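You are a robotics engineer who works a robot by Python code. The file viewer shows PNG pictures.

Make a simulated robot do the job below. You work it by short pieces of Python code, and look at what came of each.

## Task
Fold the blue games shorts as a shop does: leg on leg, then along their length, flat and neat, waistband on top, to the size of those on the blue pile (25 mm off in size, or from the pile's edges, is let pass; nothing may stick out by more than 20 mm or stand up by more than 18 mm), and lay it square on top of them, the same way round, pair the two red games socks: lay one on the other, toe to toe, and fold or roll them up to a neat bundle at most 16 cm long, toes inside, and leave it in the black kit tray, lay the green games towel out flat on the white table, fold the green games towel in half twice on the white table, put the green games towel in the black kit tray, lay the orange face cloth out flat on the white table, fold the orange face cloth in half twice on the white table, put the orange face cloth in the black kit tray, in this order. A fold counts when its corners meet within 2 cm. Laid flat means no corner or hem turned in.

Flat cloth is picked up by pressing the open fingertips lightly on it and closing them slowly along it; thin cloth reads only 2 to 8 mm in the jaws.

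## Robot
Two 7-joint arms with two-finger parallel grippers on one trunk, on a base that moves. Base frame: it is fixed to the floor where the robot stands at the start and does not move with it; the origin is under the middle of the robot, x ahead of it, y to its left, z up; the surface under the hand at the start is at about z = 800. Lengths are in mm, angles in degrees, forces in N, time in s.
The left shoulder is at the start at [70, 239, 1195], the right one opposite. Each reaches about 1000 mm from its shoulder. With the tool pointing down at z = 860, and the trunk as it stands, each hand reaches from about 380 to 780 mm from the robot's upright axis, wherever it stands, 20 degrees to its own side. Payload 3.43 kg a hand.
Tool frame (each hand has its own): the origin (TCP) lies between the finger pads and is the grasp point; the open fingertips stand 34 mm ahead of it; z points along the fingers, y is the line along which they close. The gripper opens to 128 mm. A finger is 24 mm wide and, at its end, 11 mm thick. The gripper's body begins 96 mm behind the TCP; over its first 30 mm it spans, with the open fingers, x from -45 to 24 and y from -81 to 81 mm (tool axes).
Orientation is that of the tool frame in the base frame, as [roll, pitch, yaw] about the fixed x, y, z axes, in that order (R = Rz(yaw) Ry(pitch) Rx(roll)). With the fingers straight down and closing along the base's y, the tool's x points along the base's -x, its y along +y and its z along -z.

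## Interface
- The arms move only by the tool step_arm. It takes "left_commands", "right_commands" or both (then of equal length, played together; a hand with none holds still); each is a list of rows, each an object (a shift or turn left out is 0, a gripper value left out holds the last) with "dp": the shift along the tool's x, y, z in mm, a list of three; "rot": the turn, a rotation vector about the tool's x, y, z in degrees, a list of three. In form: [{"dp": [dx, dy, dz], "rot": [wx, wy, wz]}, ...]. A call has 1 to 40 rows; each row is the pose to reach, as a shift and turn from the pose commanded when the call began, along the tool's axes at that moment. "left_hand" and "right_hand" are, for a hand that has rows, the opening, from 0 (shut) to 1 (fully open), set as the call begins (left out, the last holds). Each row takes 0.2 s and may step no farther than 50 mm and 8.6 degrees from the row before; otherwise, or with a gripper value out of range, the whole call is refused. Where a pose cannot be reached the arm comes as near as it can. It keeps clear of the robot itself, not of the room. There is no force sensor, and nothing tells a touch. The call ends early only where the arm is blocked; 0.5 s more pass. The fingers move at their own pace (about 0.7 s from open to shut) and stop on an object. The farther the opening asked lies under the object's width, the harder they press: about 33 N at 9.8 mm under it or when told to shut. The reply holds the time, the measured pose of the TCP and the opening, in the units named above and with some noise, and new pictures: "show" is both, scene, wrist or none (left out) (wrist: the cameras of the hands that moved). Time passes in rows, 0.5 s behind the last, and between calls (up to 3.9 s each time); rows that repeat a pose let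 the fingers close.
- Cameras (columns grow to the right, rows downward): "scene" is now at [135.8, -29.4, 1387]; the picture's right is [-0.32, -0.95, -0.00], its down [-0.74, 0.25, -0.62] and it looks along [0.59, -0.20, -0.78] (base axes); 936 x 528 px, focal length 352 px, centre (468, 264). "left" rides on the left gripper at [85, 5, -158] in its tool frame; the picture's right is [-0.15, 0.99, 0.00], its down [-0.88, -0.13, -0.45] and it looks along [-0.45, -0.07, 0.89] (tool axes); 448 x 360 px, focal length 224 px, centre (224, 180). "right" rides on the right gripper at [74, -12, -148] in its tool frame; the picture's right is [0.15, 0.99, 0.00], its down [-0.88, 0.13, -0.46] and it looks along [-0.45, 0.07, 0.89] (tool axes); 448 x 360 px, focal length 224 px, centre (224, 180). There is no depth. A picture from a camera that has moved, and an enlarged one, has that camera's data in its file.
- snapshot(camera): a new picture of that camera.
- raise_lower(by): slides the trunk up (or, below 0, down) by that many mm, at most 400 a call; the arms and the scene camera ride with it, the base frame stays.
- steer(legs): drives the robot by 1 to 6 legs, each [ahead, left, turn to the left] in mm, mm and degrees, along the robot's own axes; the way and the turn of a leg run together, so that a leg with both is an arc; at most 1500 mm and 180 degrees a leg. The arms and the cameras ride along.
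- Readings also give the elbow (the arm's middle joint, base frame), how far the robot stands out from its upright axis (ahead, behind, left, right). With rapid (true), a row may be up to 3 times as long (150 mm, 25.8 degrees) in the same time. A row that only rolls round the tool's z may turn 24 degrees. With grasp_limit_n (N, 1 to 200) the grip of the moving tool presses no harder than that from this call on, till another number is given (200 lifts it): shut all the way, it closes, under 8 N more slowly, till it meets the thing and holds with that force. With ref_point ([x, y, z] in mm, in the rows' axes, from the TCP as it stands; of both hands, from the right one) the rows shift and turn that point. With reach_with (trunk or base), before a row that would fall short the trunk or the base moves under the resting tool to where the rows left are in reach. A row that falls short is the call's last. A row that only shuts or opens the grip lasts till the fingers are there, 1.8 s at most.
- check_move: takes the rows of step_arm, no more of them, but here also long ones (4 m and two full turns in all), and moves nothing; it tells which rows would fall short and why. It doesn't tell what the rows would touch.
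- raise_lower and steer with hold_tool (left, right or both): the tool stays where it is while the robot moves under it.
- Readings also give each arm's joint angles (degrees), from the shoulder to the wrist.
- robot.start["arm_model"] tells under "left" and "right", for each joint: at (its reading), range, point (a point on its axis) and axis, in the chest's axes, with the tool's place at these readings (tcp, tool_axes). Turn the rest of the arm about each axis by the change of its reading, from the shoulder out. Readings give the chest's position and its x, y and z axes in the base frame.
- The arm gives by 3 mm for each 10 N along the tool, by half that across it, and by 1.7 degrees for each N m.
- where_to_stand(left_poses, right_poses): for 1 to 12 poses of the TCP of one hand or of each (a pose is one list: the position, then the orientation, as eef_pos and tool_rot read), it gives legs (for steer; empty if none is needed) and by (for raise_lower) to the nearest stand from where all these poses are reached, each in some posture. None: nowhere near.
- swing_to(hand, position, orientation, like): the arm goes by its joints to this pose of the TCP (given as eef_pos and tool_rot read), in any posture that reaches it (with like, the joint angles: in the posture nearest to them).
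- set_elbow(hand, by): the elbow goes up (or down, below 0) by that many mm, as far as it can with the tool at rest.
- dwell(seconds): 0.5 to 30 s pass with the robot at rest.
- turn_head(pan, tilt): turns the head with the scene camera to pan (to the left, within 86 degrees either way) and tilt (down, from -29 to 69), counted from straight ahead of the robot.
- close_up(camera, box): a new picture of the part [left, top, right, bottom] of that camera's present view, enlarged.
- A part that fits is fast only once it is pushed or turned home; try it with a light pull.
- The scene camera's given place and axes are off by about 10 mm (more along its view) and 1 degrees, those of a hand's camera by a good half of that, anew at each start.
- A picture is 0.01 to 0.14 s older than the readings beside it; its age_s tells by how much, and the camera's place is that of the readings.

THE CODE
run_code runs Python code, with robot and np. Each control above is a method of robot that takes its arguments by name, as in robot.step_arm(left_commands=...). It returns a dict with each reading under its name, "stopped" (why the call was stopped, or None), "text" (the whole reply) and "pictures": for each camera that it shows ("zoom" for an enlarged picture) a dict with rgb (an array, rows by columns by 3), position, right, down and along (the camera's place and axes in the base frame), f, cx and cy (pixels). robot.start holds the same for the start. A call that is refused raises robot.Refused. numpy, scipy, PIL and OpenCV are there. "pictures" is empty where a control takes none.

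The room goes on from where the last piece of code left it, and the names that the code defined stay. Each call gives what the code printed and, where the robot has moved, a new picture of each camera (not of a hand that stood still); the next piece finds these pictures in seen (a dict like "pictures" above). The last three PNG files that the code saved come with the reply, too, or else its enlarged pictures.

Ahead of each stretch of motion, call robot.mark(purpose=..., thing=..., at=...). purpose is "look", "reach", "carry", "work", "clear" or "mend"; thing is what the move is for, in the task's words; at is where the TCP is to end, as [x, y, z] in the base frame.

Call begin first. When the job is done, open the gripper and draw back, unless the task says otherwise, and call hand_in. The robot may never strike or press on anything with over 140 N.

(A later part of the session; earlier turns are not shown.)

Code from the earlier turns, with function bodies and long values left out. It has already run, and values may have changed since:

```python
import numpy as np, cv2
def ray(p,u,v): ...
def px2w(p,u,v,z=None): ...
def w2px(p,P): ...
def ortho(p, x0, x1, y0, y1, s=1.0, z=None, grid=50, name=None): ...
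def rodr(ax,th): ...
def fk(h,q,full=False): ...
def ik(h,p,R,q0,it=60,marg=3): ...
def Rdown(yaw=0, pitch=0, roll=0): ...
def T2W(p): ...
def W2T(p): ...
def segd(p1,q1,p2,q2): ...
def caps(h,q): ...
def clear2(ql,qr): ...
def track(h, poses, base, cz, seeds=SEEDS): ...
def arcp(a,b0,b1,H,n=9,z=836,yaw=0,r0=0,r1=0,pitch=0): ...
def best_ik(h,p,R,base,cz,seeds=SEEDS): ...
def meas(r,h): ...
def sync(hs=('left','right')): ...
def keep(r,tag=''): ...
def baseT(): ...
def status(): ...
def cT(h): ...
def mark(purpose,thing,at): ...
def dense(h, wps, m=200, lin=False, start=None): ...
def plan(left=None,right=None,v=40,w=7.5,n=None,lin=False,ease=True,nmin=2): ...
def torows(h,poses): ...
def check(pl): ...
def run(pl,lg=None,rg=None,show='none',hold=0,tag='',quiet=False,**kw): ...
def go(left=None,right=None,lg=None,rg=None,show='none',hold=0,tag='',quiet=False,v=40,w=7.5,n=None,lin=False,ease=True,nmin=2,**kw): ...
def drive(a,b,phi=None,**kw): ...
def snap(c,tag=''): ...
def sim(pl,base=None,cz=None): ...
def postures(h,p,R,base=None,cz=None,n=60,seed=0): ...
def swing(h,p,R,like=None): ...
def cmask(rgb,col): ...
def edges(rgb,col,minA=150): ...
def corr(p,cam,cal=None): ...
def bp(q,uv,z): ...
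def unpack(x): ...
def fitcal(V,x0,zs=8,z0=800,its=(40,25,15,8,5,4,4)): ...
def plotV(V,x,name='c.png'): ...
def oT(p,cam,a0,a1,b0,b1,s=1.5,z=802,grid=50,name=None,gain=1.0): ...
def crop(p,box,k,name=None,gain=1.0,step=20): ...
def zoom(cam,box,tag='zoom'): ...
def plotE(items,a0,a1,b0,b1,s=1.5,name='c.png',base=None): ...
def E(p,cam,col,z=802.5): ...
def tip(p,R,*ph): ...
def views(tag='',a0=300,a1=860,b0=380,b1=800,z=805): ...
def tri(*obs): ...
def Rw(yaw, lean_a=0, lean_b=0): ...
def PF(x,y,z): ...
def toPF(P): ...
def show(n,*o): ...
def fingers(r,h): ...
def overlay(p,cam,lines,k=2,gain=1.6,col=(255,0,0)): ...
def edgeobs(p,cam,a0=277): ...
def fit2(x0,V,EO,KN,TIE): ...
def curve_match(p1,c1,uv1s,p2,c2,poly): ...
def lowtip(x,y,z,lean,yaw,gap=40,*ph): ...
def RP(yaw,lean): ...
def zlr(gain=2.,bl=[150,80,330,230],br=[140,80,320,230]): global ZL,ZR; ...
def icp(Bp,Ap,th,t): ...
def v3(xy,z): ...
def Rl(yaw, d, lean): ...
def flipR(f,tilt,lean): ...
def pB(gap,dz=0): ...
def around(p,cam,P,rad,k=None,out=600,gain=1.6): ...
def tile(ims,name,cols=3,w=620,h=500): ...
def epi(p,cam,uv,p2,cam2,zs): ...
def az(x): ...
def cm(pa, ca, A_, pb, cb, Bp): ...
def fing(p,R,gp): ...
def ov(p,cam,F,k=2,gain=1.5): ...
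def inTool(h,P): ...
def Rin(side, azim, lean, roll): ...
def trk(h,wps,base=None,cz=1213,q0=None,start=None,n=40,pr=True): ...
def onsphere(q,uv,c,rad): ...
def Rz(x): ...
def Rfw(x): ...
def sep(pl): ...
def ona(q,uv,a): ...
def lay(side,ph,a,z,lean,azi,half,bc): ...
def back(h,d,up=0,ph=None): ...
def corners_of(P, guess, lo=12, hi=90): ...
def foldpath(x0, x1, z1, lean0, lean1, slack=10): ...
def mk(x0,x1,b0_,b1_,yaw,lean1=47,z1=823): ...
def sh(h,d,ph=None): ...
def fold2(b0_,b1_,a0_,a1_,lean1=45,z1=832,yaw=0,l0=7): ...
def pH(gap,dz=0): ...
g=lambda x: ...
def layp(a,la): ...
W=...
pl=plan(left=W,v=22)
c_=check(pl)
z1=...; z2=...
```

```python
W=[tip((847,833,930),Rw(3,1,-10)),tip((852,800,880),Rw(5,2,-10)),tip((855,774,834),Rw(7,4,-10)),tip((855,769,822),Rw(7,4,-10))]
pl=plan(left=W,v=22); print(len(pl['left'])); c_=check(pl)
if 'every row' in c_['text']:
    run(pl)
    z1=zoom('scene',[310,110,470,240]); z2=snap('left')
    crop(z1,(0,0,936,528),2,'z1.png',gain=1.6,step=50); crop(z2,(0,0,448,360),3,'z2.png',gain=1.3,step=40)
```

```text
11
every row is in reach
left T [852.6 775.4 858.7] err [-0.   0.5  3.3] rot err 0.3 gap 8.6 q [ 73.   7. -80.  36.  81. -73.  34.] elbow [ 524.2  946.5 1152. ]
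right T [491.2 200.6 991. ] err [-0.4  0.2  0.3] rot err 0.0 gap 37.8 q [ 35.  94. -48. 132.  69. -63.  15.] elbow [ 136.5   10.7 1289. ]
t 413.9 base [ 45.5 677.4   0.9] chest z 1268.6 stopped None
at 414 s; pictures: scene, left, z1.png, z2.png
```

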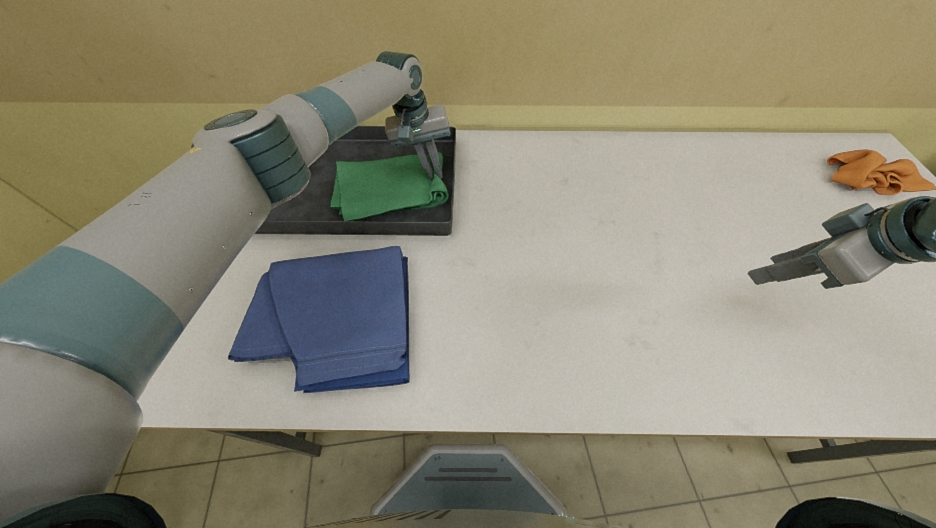

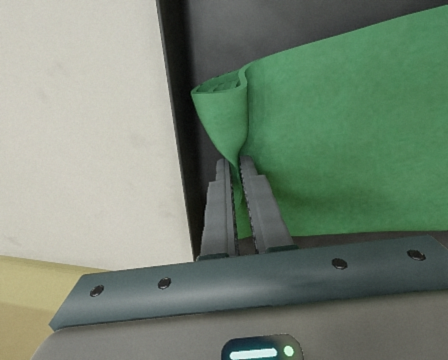

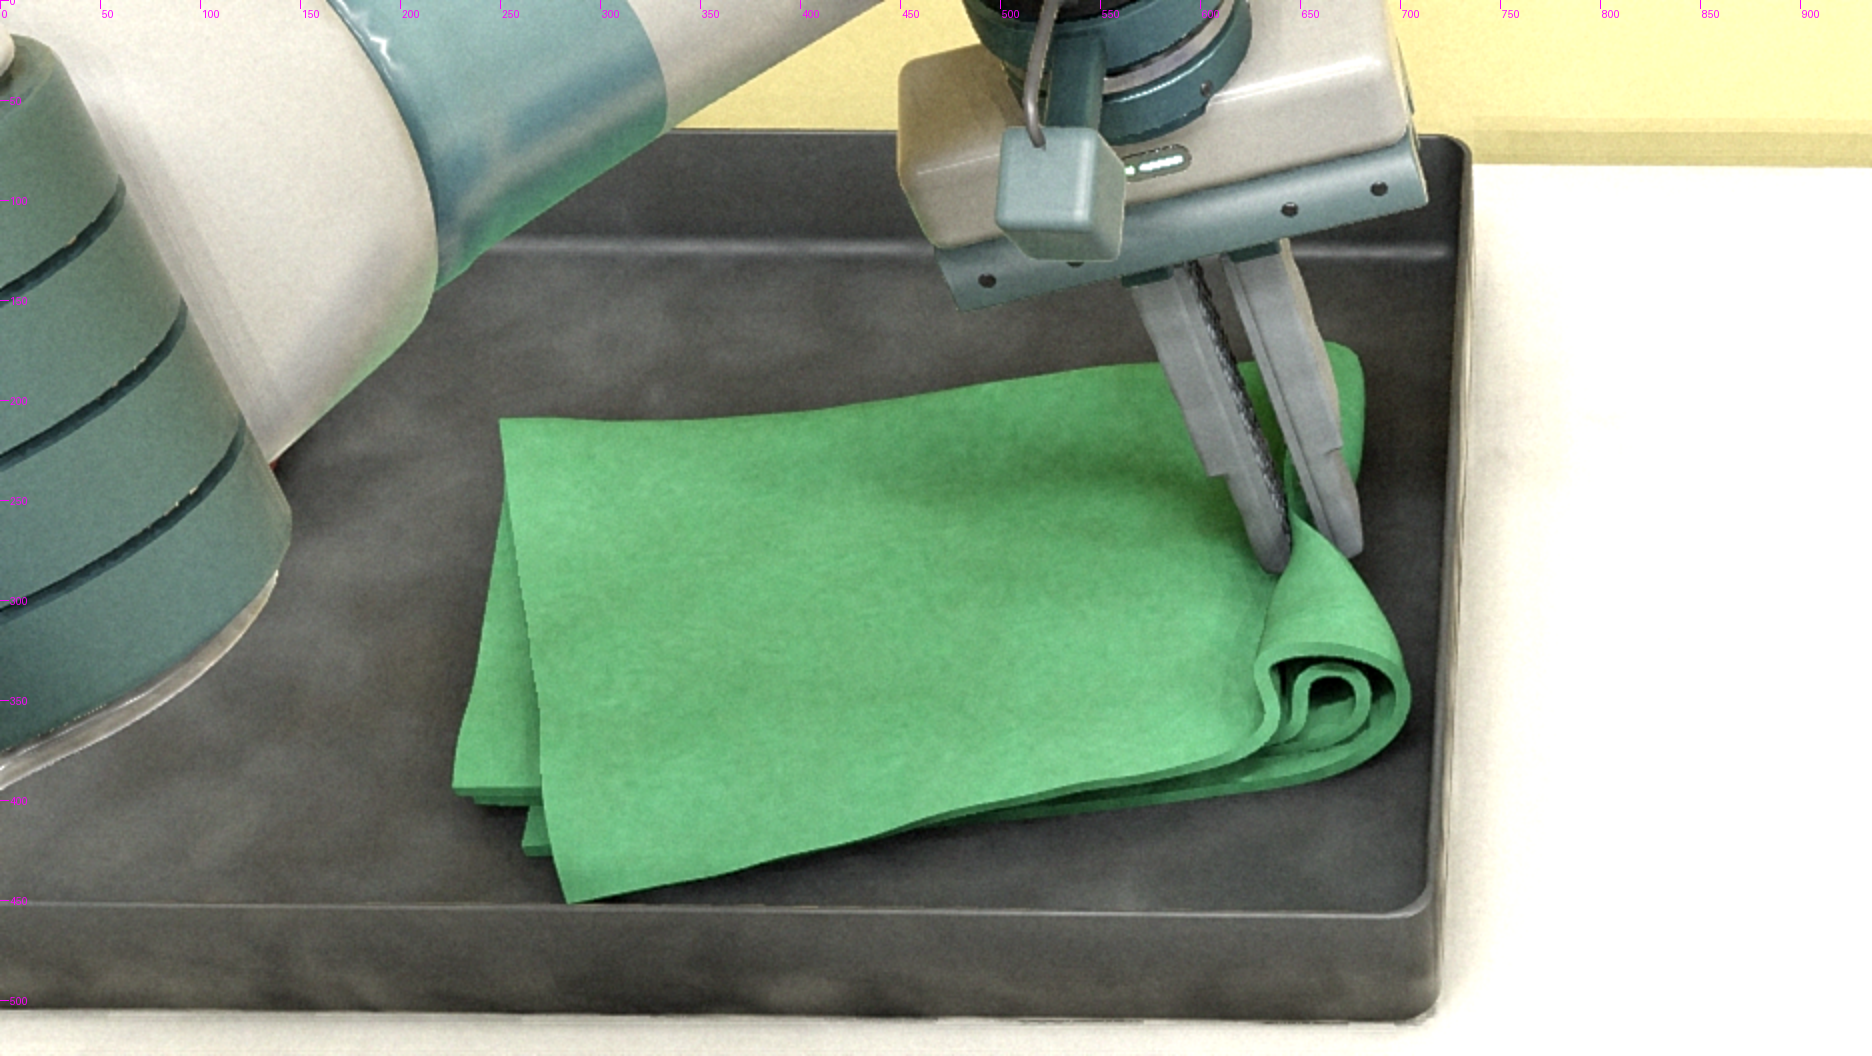

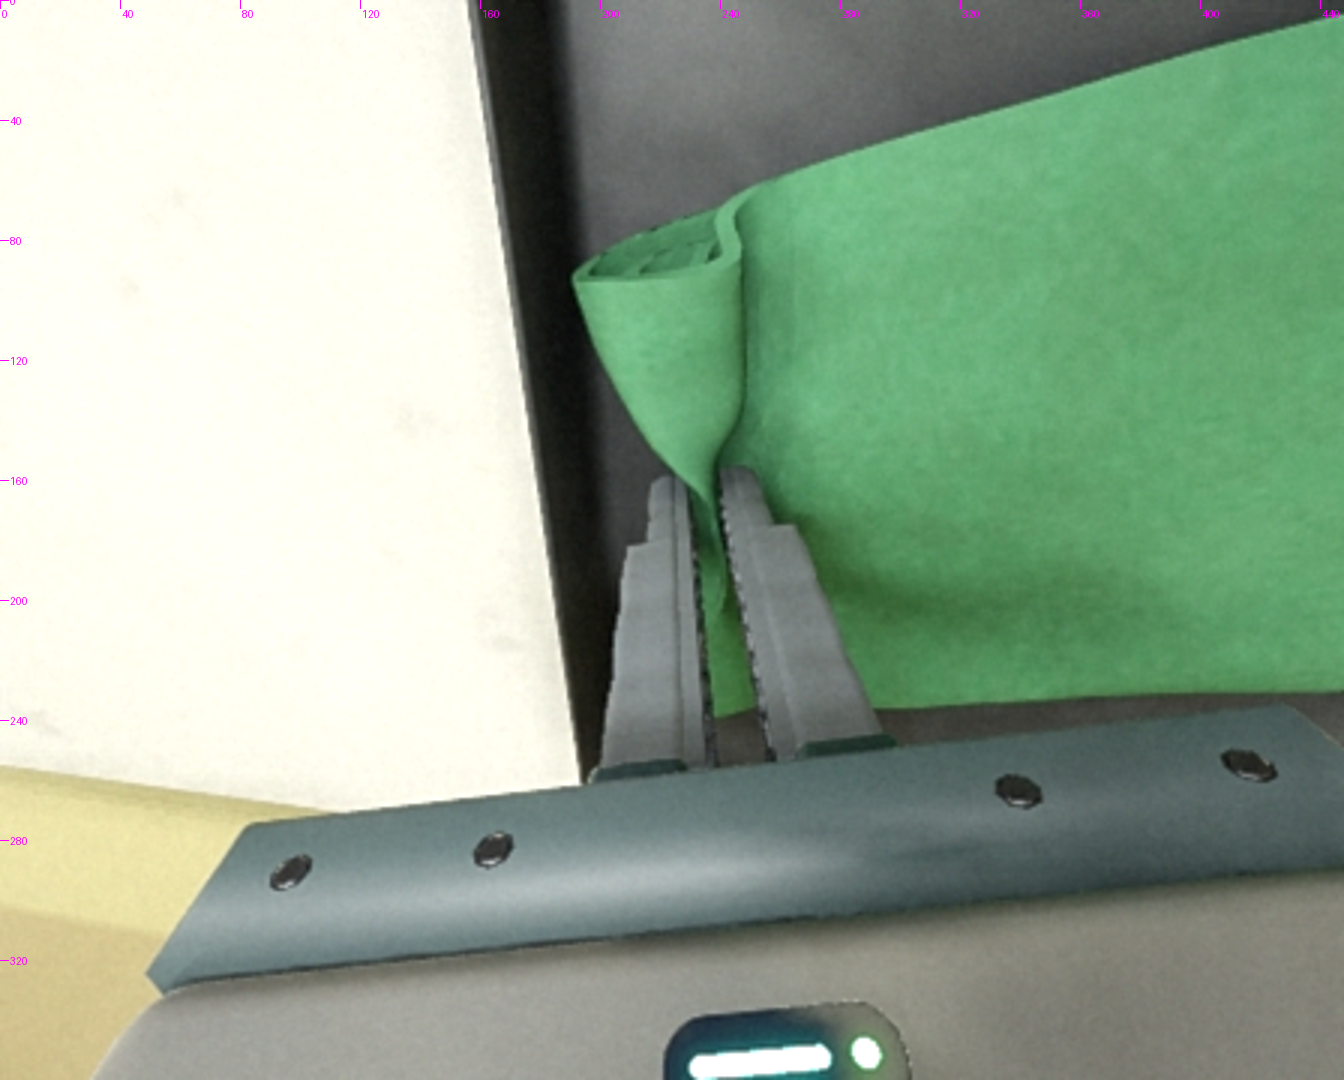

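```python
p,R=cT('left')
mark('clear','green games towel',p+[0,8,50])
go(left=[(p,R),back('left',4)],lg=34,n=3,quiet=True)
W=[back('left',45),tip((800,870,905),Rw(10,2,-6)),tip((745,965,890),Rw(12,0,-3))]
pl=plan(left=W,v=30); c_=check(pl)
if 'every row' in c_['text']:
    mark('mend','green games towel',W[-1][0]); run(pl,lg=42)
    z1=zoom('scene',[310,130,470,240]); z2=snap('left')
    crop(z1,(0,0,936,528),2,'z1.png',gain=1.6,step=50); crop(z2,(0,0,448,360),3,'z2.png',gain=1.3,step=40)
```

```text
every row is in reach
left T [744.  967.7 924.6] err [-1.   0.9  0.6] rot err 0.2 gap 41.6 q [ 76.  38. -82.  77.  82. -85.  50.] elbow [ 456.  1162.6 1186. ]
right T [491.8 200.8 990.9] err [0.1 0.5 0.2] rot err 0.0 gap 37.8 q [ 35.  95. -48. 132.  70. -62.  14.] elbow [ 136.5   10.7 1289. ]
t 418.6 base [ 45.4 677.5   0.9] chest z 1267.9 stopped None
at 419 s; pictures: scene, left, z1.png, z2.png
```

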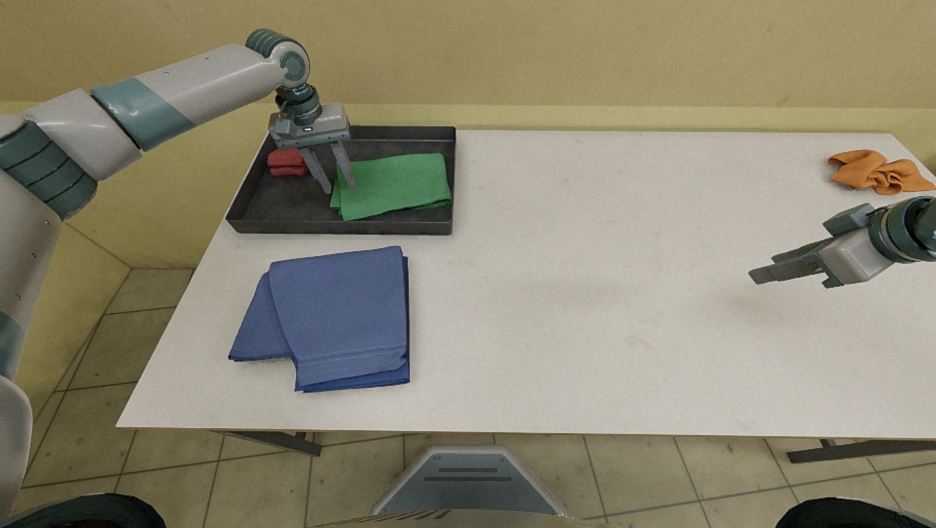

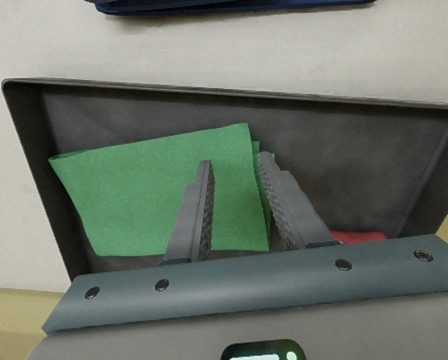

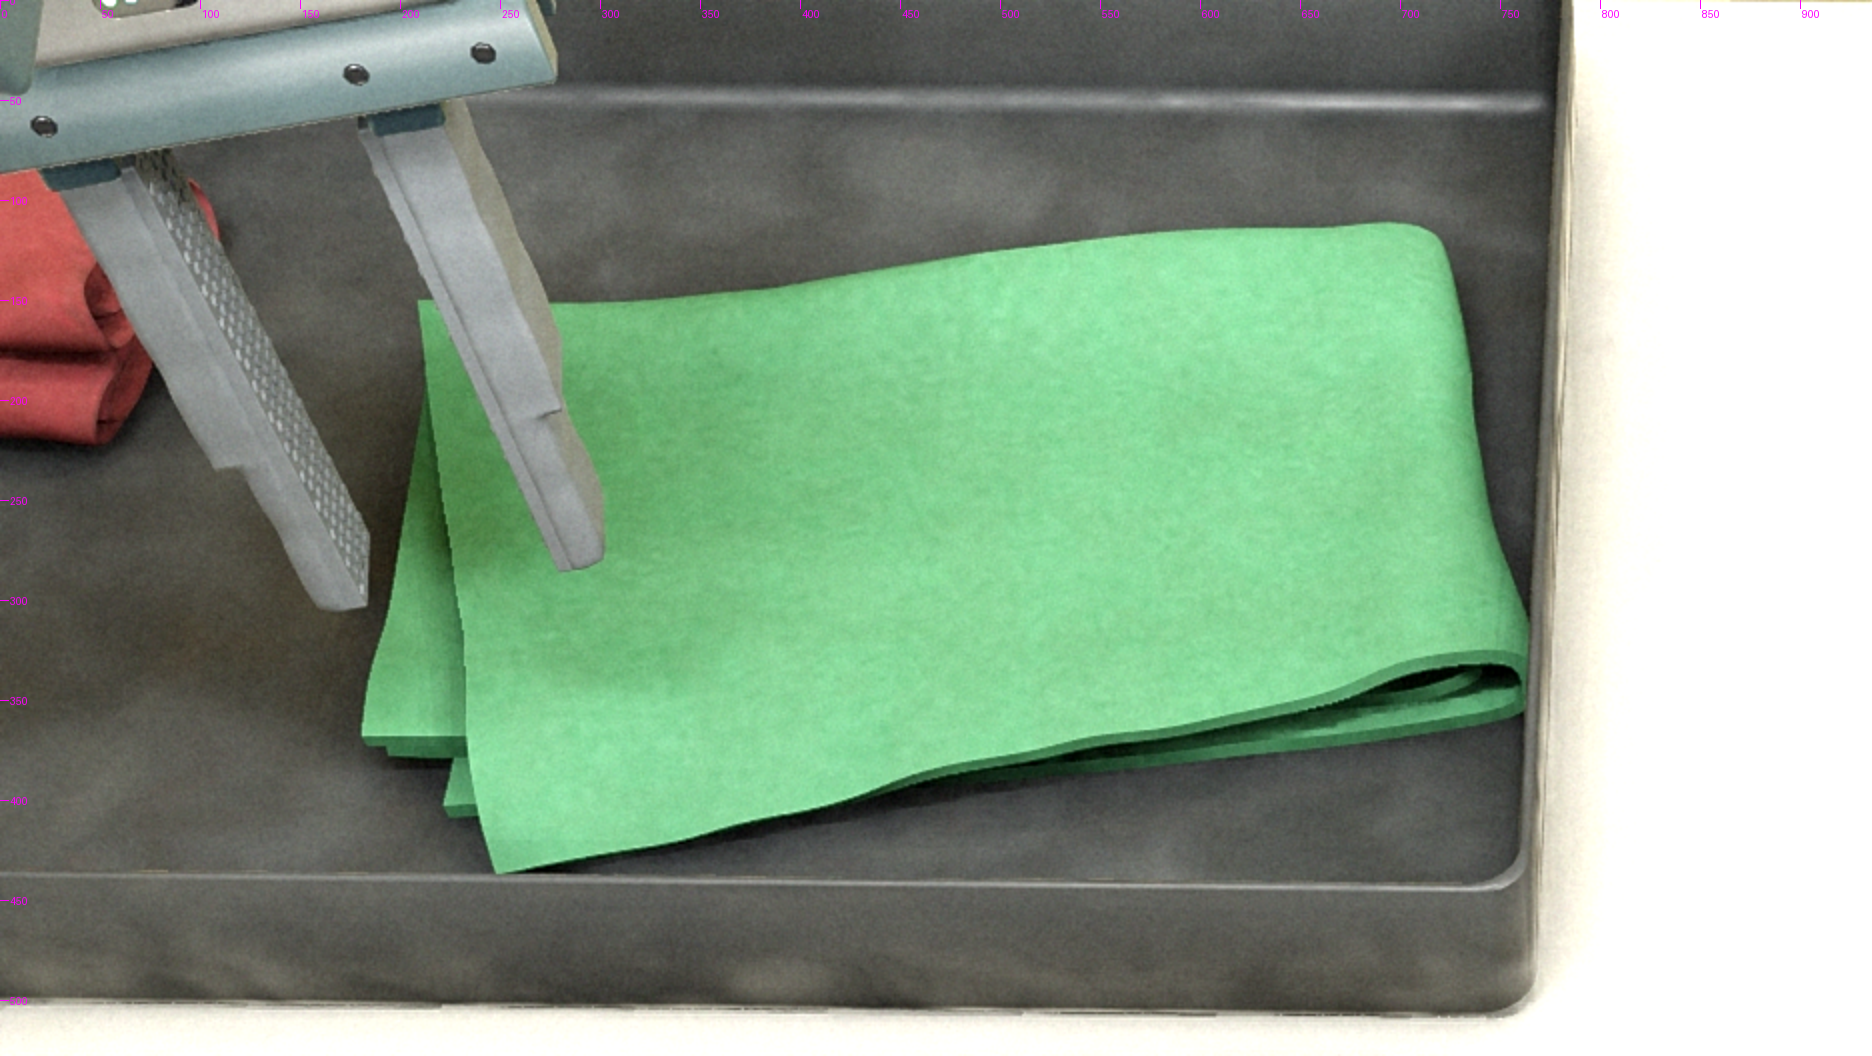

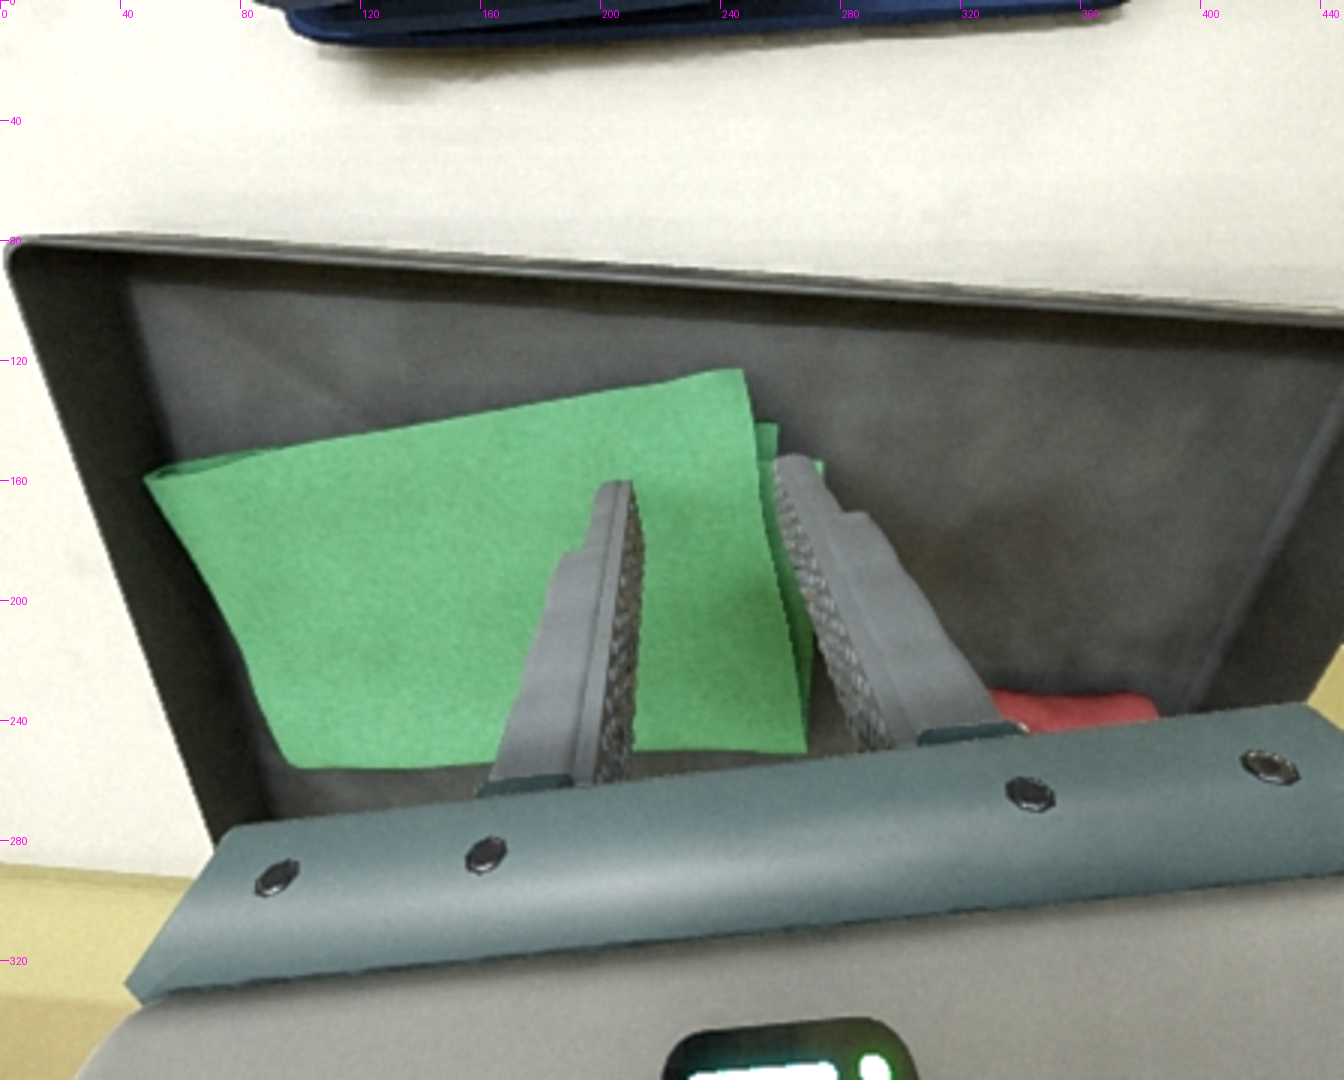

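```python
z1=zoom('scene',[320,190,376,226]); z2=zoom('left',[222,112,297,172]); zl=snap('left')
crop(z1,(0,0,936,528),2,'z1.png',gain=1.8,step=50); crop(z2,(0,0,448,360),3,'z2.png',gain=1.3,step=40)
print(z1['f'],z2['f'])
```

```text
5170.6 1336.2
at 419 s; pictures: z1.png, z2.png
```

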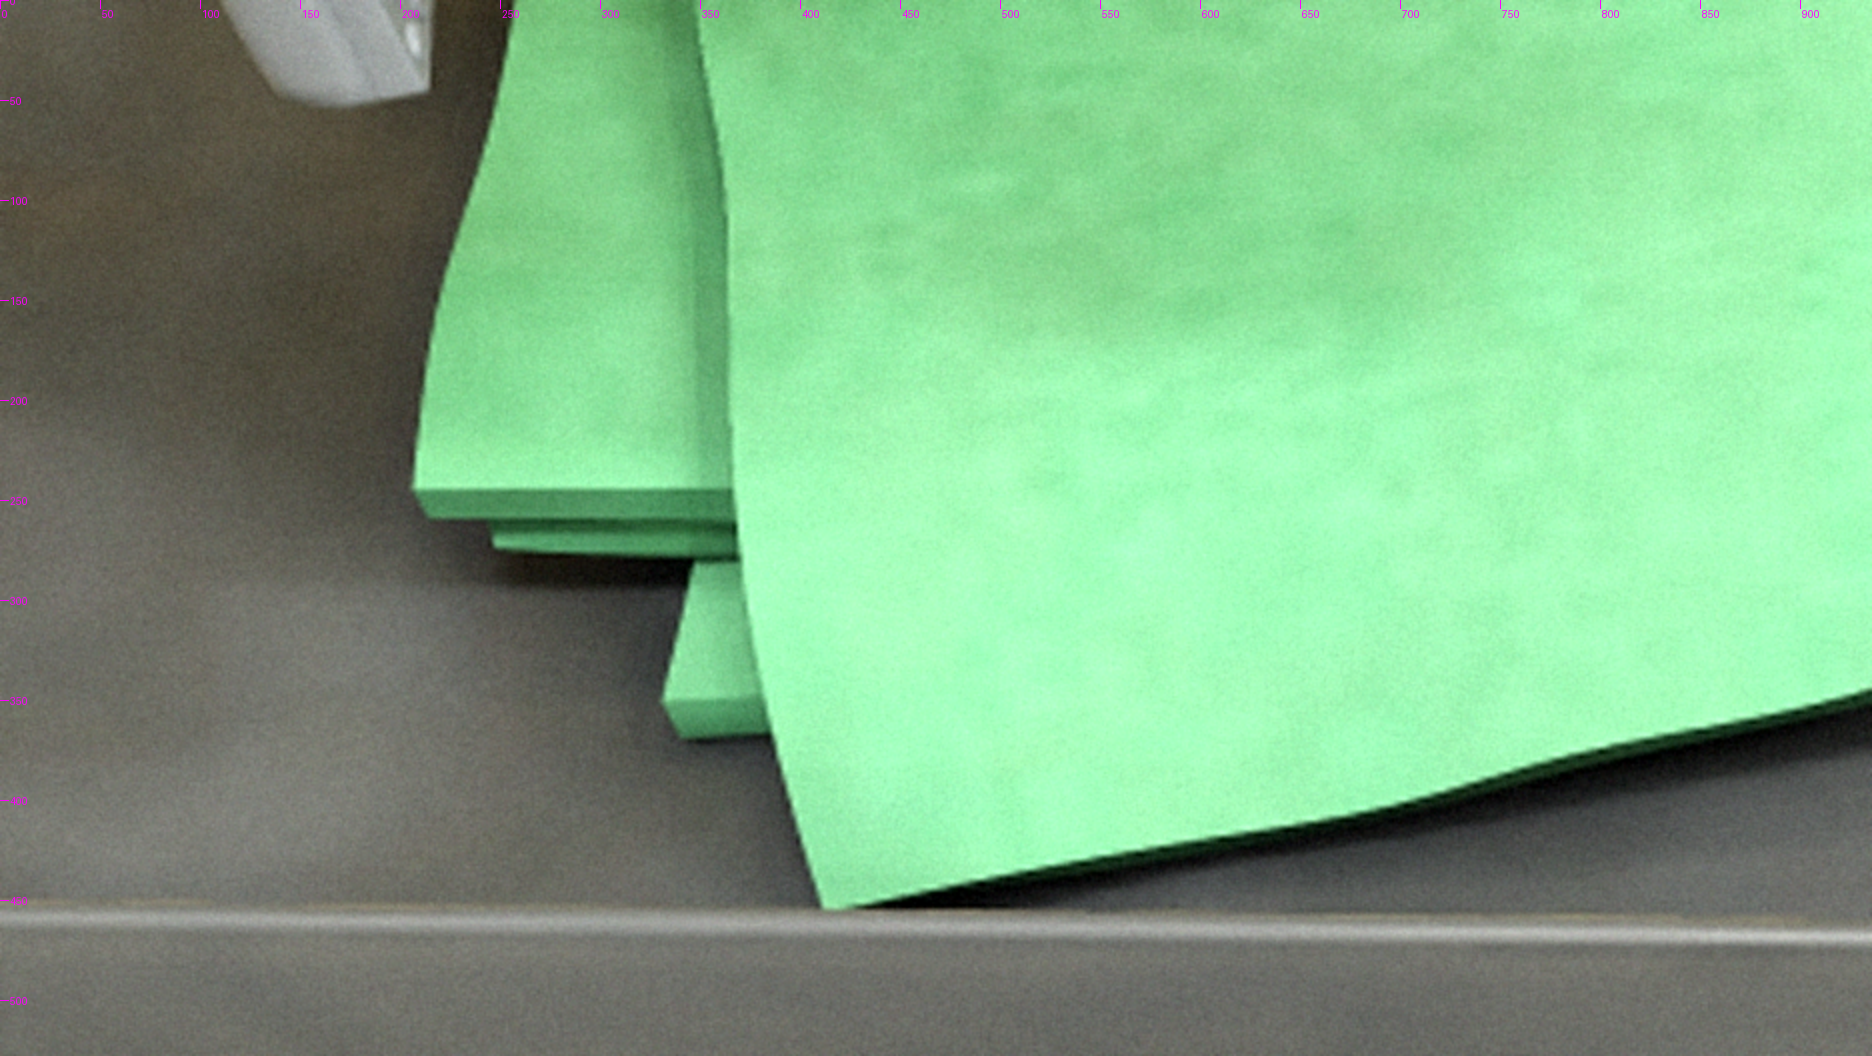

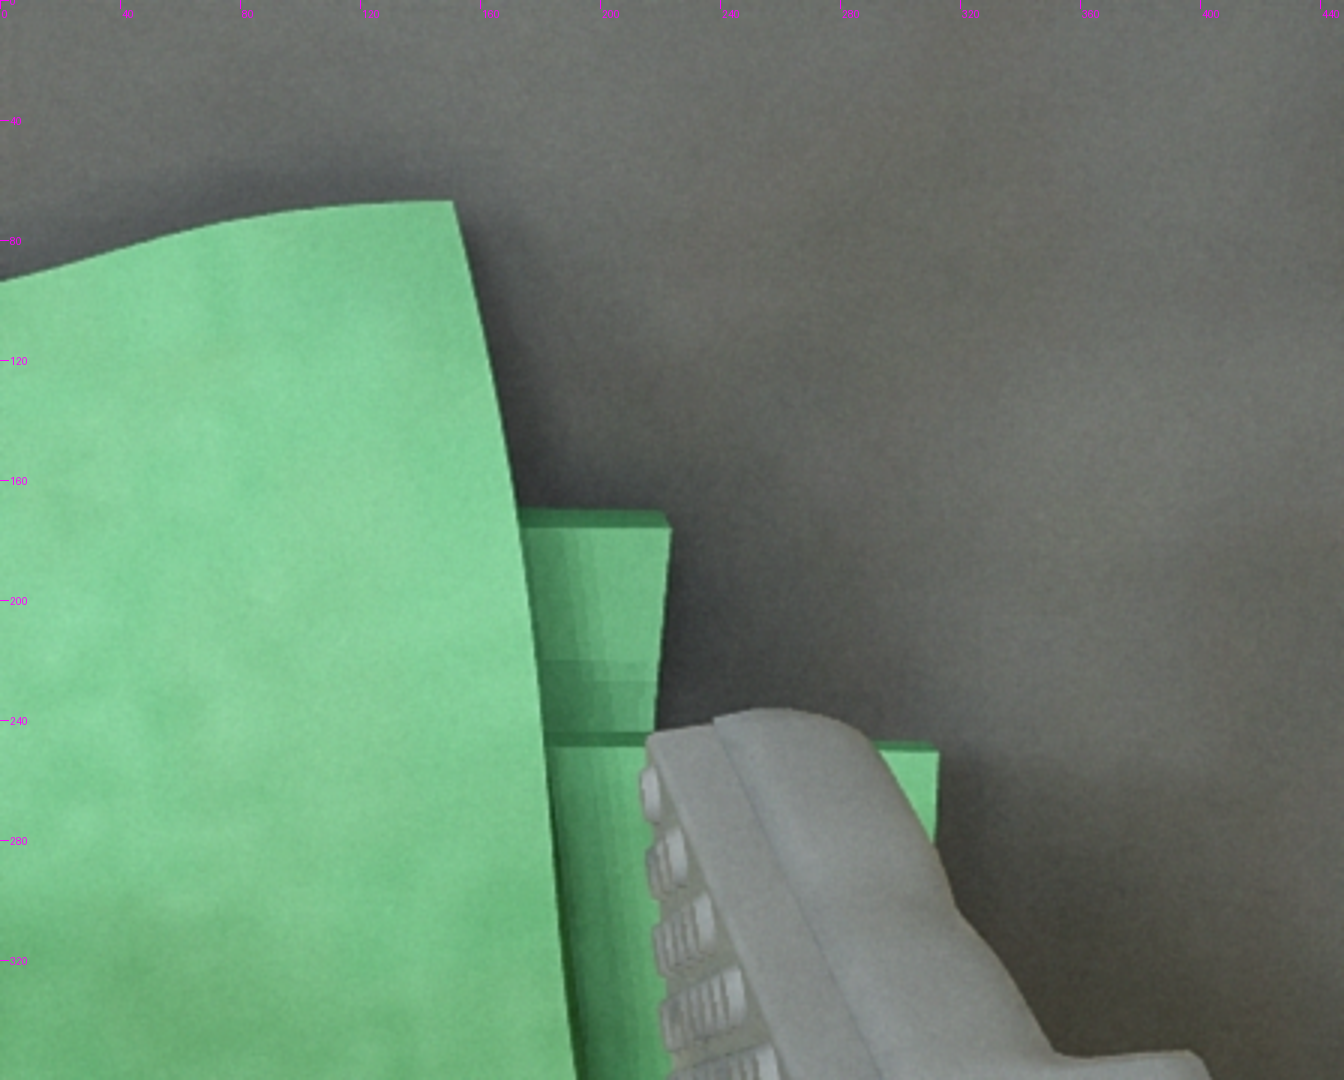

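```python
for nm,u1,u2 in [('top',(412,455),(151,67)),('third',(206.5,244),(313,250.5)),('bottom up',(331.5,350),(224,176)),('bottom low',(341,369),(221.5,171))]:
    X,e=tri((z1,'scene',u1),(z2,'left',u2)); print(nm,X.round(1),round(e,1))
for z in (811,813,815): print('second low',bp(corr(z1,'scene'),np.array([[247,273]],float),z).round(1))
print('top hem edge',bp(corr(z2,'left'),np.array([[151,67],[100,70],[50,80],[0,93]],float),812).round(0))
print('top end edge',bp(corr(z2,'left'),np.array([[173,170],[182,248],[192,358]],float),820).round(0))
print('bot hem',bp(corr(z2,'left'),np.array([[173,176]],float),809).round(0))
print('hinge',bp(corr(zl,'left'),np.array([[48,159],[75,205],[98,255]],float),825).round(0),'rollend',bp(corr(zl,'left'),np.array([[269,250]],float),830).round(0))
print('rim',bp(corr(zl,'left'),np.array([[224,94],[300,99]],float),848).round(0))
```

```text
top [719.  977.8 809.2] 0.4
third [ 750.  1013.   823.8] 0.3
bottom up [740.1 995.1 810. ] 0.4
bottom low [740.4 995.1 804.9] 0.4
second low [[ 755.6 1011.6  811. ]]
second low [[ 753.8 1010.6  813. ]]
second low [[ 752.  1009.5  815. ]]
top hem edge [[718. 978. 812.]
 [720. 968. 812.]
 [722. 958. 812.]
 [726. 948. 812.]]
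top end edge [[736. 984. 820.]
 [753. 988. 820.]
 [777. 993. 820.]]
bot hem [[741. 985. 809.]]
hinge [[778. 731. 825.]
 [846. 749. 825.]
 [938. 764. 825.]] rollend [[ 895. 1028.  830.]]
rim [[ 684.  950.  848.]
 [ 684. 1024.  848.]]
at 419 s; pictures: none, as the robot has not moved
```

```python
def uv_(deg): t=np.radians(deg); return np.array([np.cos(t),np.sin(t),0]),np.array([np.sin(t),-np.cos(t),0])
e_,h_=uv_(14)
C=np.array([719,978,0.]); ctr=C+8*e_+11*h_
R=Rl(14,h_[:2],3)
print(R.round(2))
W=[tip(ctr+[0,0,830],R),tip(ctr+[0,0,805.6],R)]
pl=plan(left=W,v=22); c_=check(pl)
if 'every row' in c_['text']:
    mark('mend','green games towel',W[-1][0]); run(pl)
    z2=zoom('left',[180,110,310,215]); crop(z2,(0,0,448,360),3,'z2.png',gain=1.4,step=40)
```

```text
[[-1.  -0.2  0. ]
 [-0.2  1.  -0.1]
 [-0.  -0.1 -1. ]]
every row is in reach
left T [728.1 971.5 842.5] err [-0.9  0.5  2.9] rot err 0.3 gap 41.6 q [ 69.  39. -84.  77.  77. -77.  52.] elbow [ 442.2 1164.  1146. ]
right T [491.3 200.7 990.8] err [-0.4  0.4  0.1] rot err 0.0 gap 37.8 q [ 35.  94. -48. 132.  70. -63.  14.] elbow [ 136.5   10.7 1288. ]
t 420.6 base [ 45.4 677.5   0.9] chest z 1267.8 stopped None
at 421 s; pictures: scene, left, z2.png
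```

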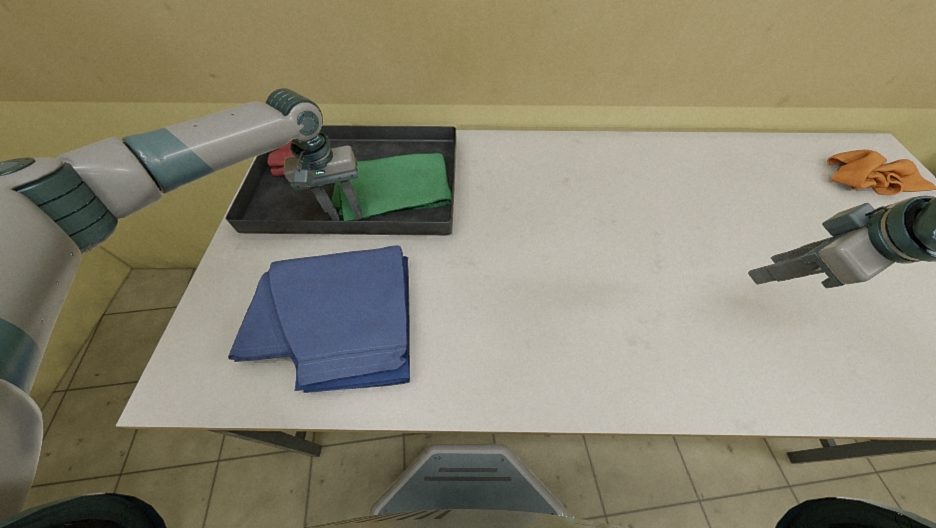

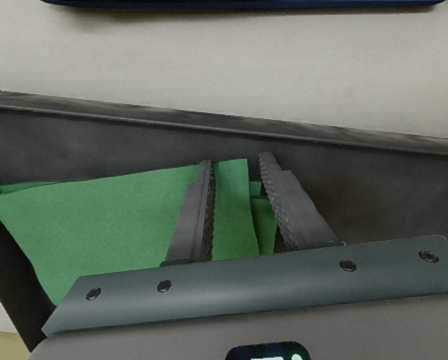

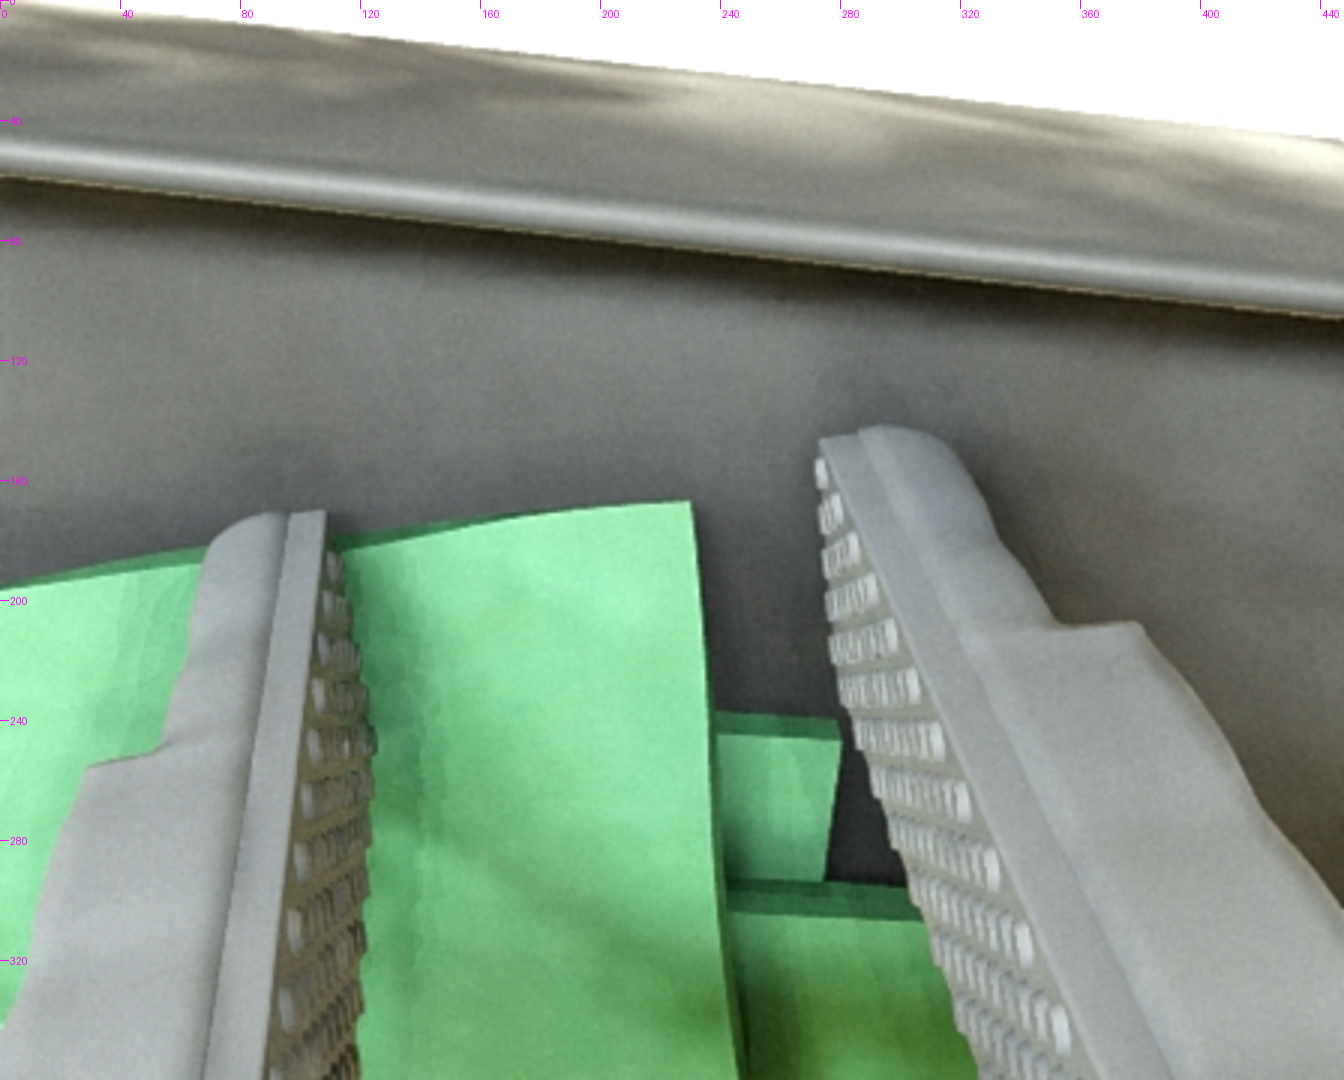

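```python
go(left=[sh('left',19*h_)],n=10,lin=True,ease=False,lg=0,grasp_limit_n=7)
z2=zoom('left',[180,110,310,215]); crop(z2,(0,0,448,360),3,'z2.png',gain=1.4,step=40)
z1=zoom('scene',[315,170,395,228]); crop(z1,(0,0,936,528),2,'z1.png',gain=1.7,step=50);
```

```text
left T [732.8 954.  842.9] err [-0.8  1.4  3.3] rot err 0.2 gap 13.5 q [ 69.  37. -83.  76.  77. -78.  53.] elbow [ 449.8 1152.1 1144. ]
right T [491.3 200.7 991. ] err [-0.4  0.4  0.3] rot err 0.0 gap 37.8 q [ 35.  94. -48. 132.  70. -63.  14.] elbow [ 136.5   10.7 1288. ]
t 423.3 base [ 45.4 677.5   0.9] chest z 1267.8 stopped None
at 423 s; pictures: scene, left, z2.png, z1.png
```

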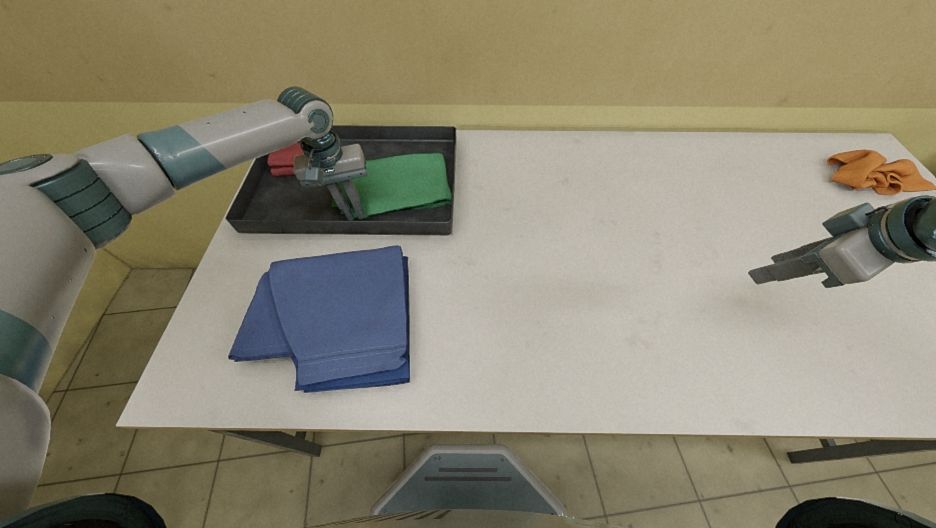

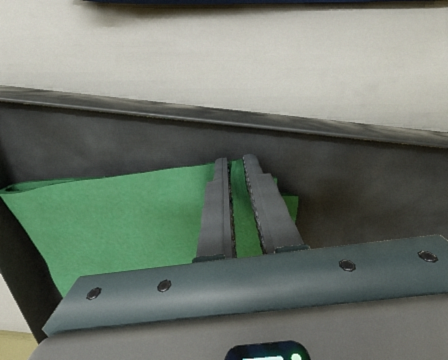

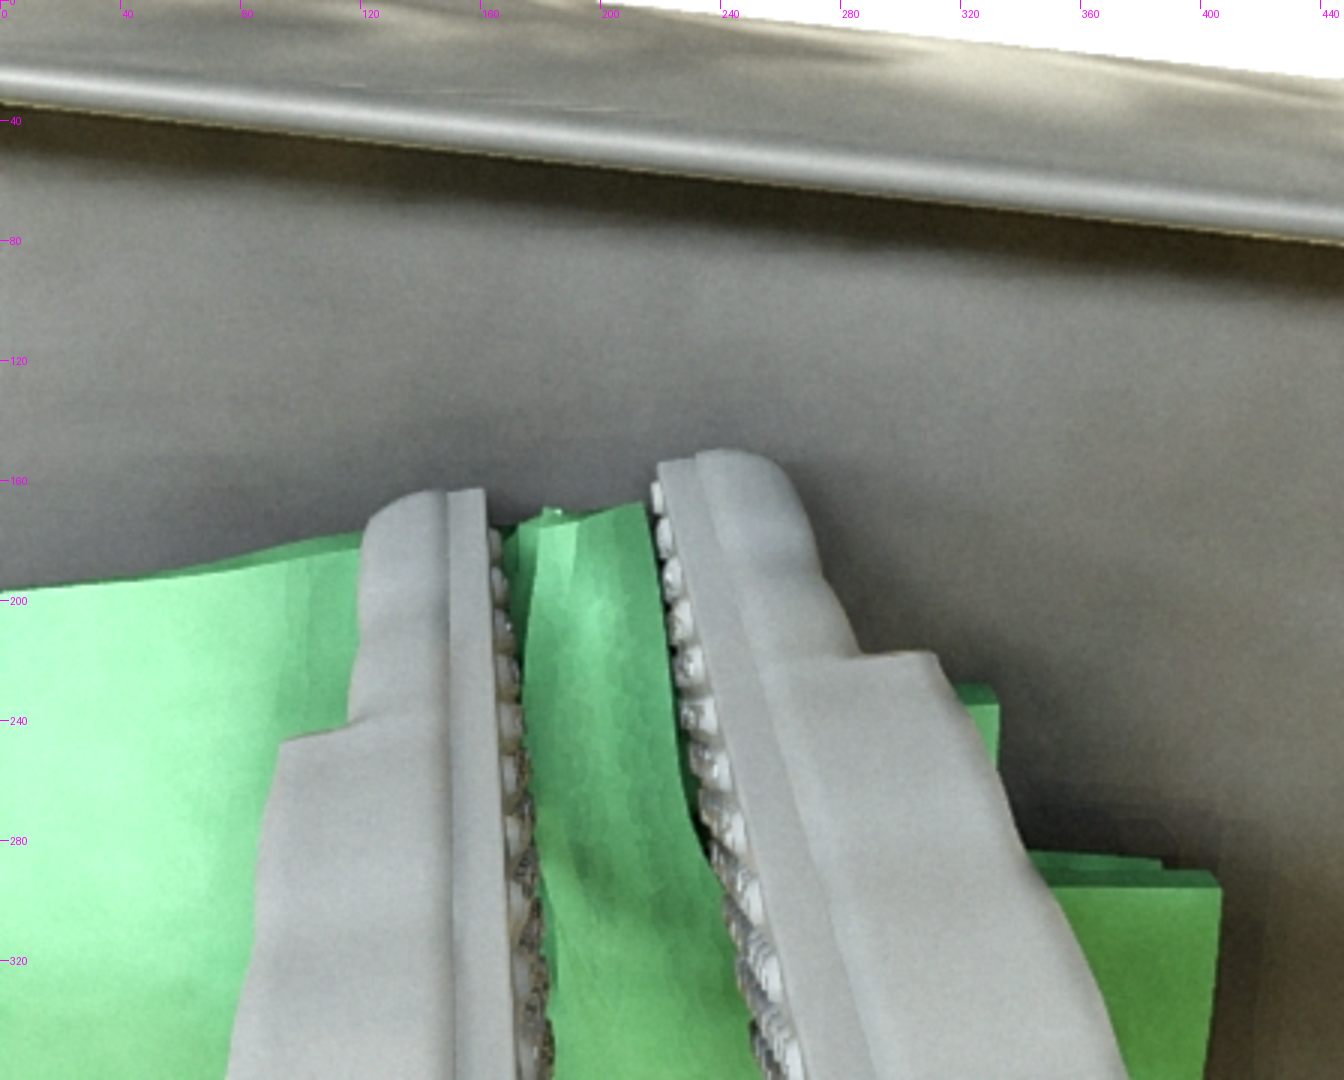

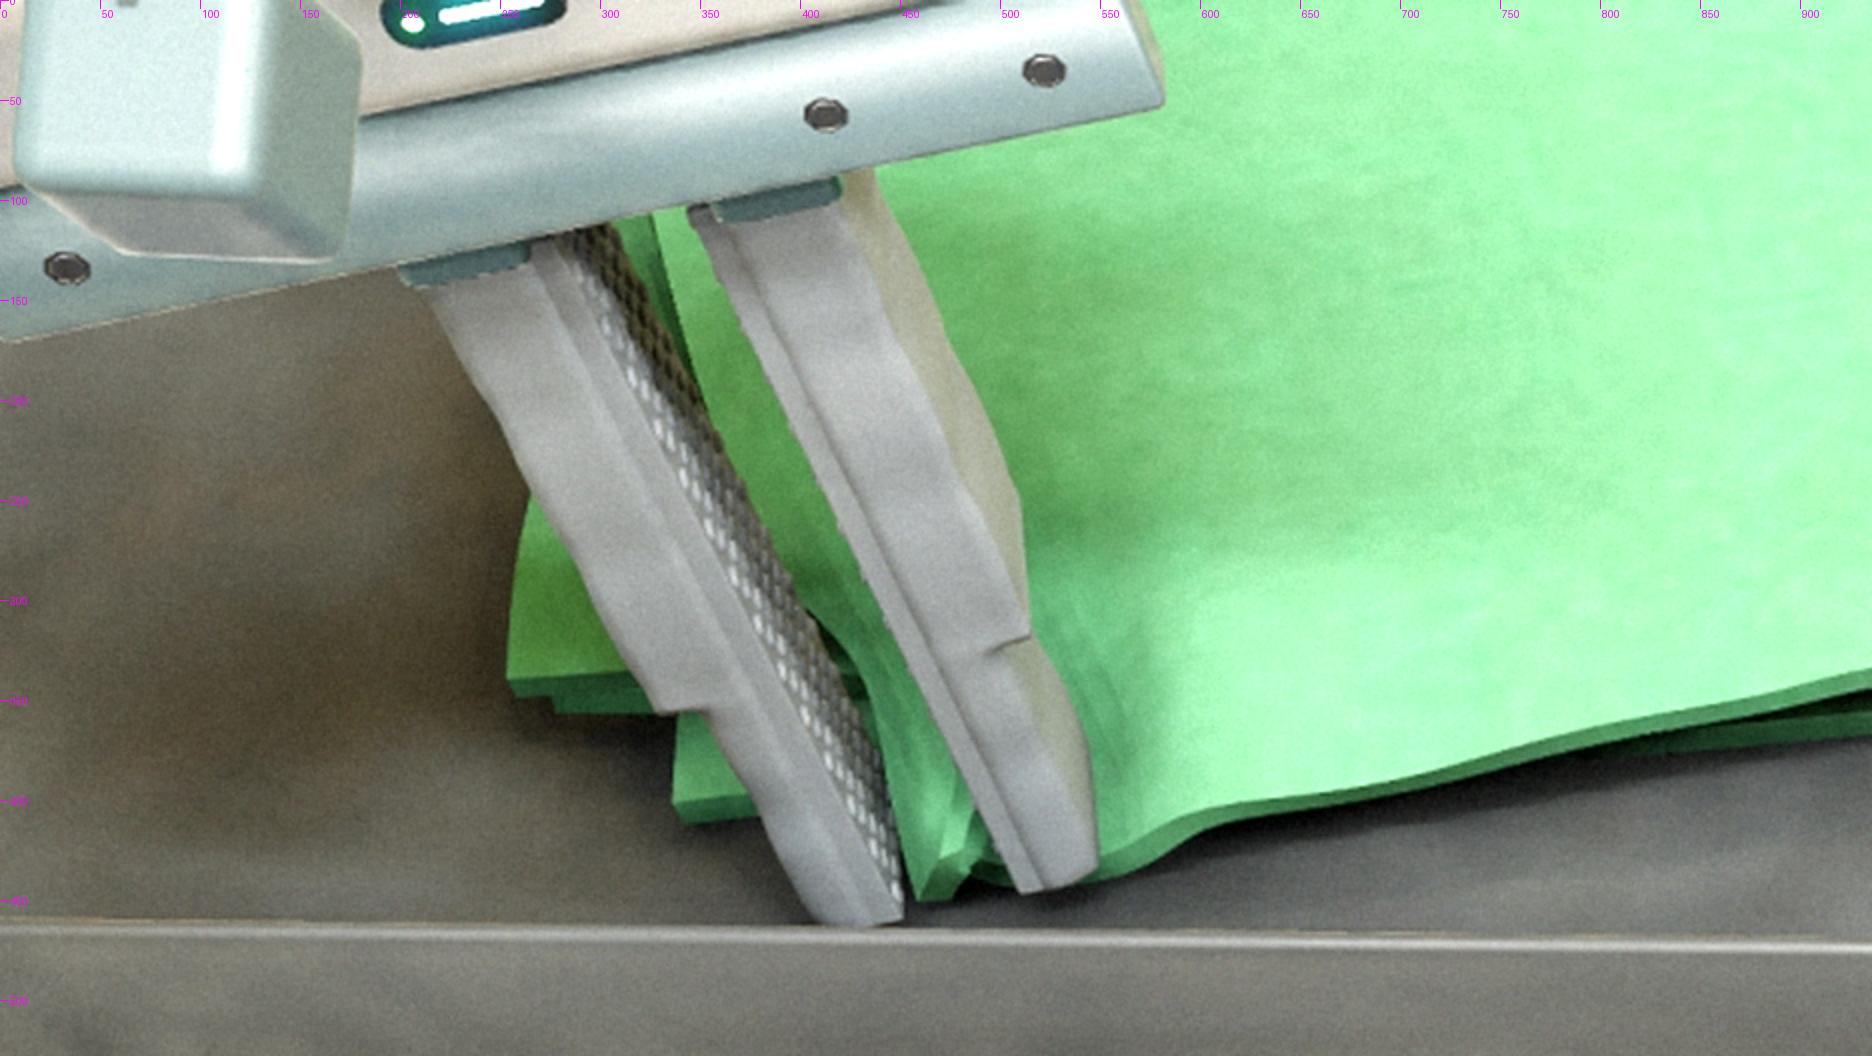

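```python
go(left=[sh('left',2*h_+[0,0,1.2])],n=4,lin=True,ease=False,lg=0,grasp_limit_n=16)
z2=zoom('left',[180,110,310,215]); crop(z2,(0,0,448,360),3,'z2.png',gain=1.4,step=40)
z1=zoom('scene',[315,170,395,228]); crop(z1,(0,0,936,528),2,'z1.png',gain=1.7,step=50);
```

```text
left T [733.3 952.3 843.1] err [-0.8  1.7  2.3] rot err 0.5 gap 12.2 q [ 69.  37. -83.  77.  77. -78.  53.] elbow [ 449.8 1152.1 1144. ]
right T [491.5 200.8 991. ] err [-0.2  0.5  0.3] rot err 0.0 gap 37.8 q [ 35.  94. -48. 132.  70. -63.  14.] elbow [ 136.5   10.7 1288. ]
t 424.3 base [ 45.4 677.5   0.9] chest z 1267.7 stopped None
at 424 s; pictures: scene, z2.png, z1.png
```

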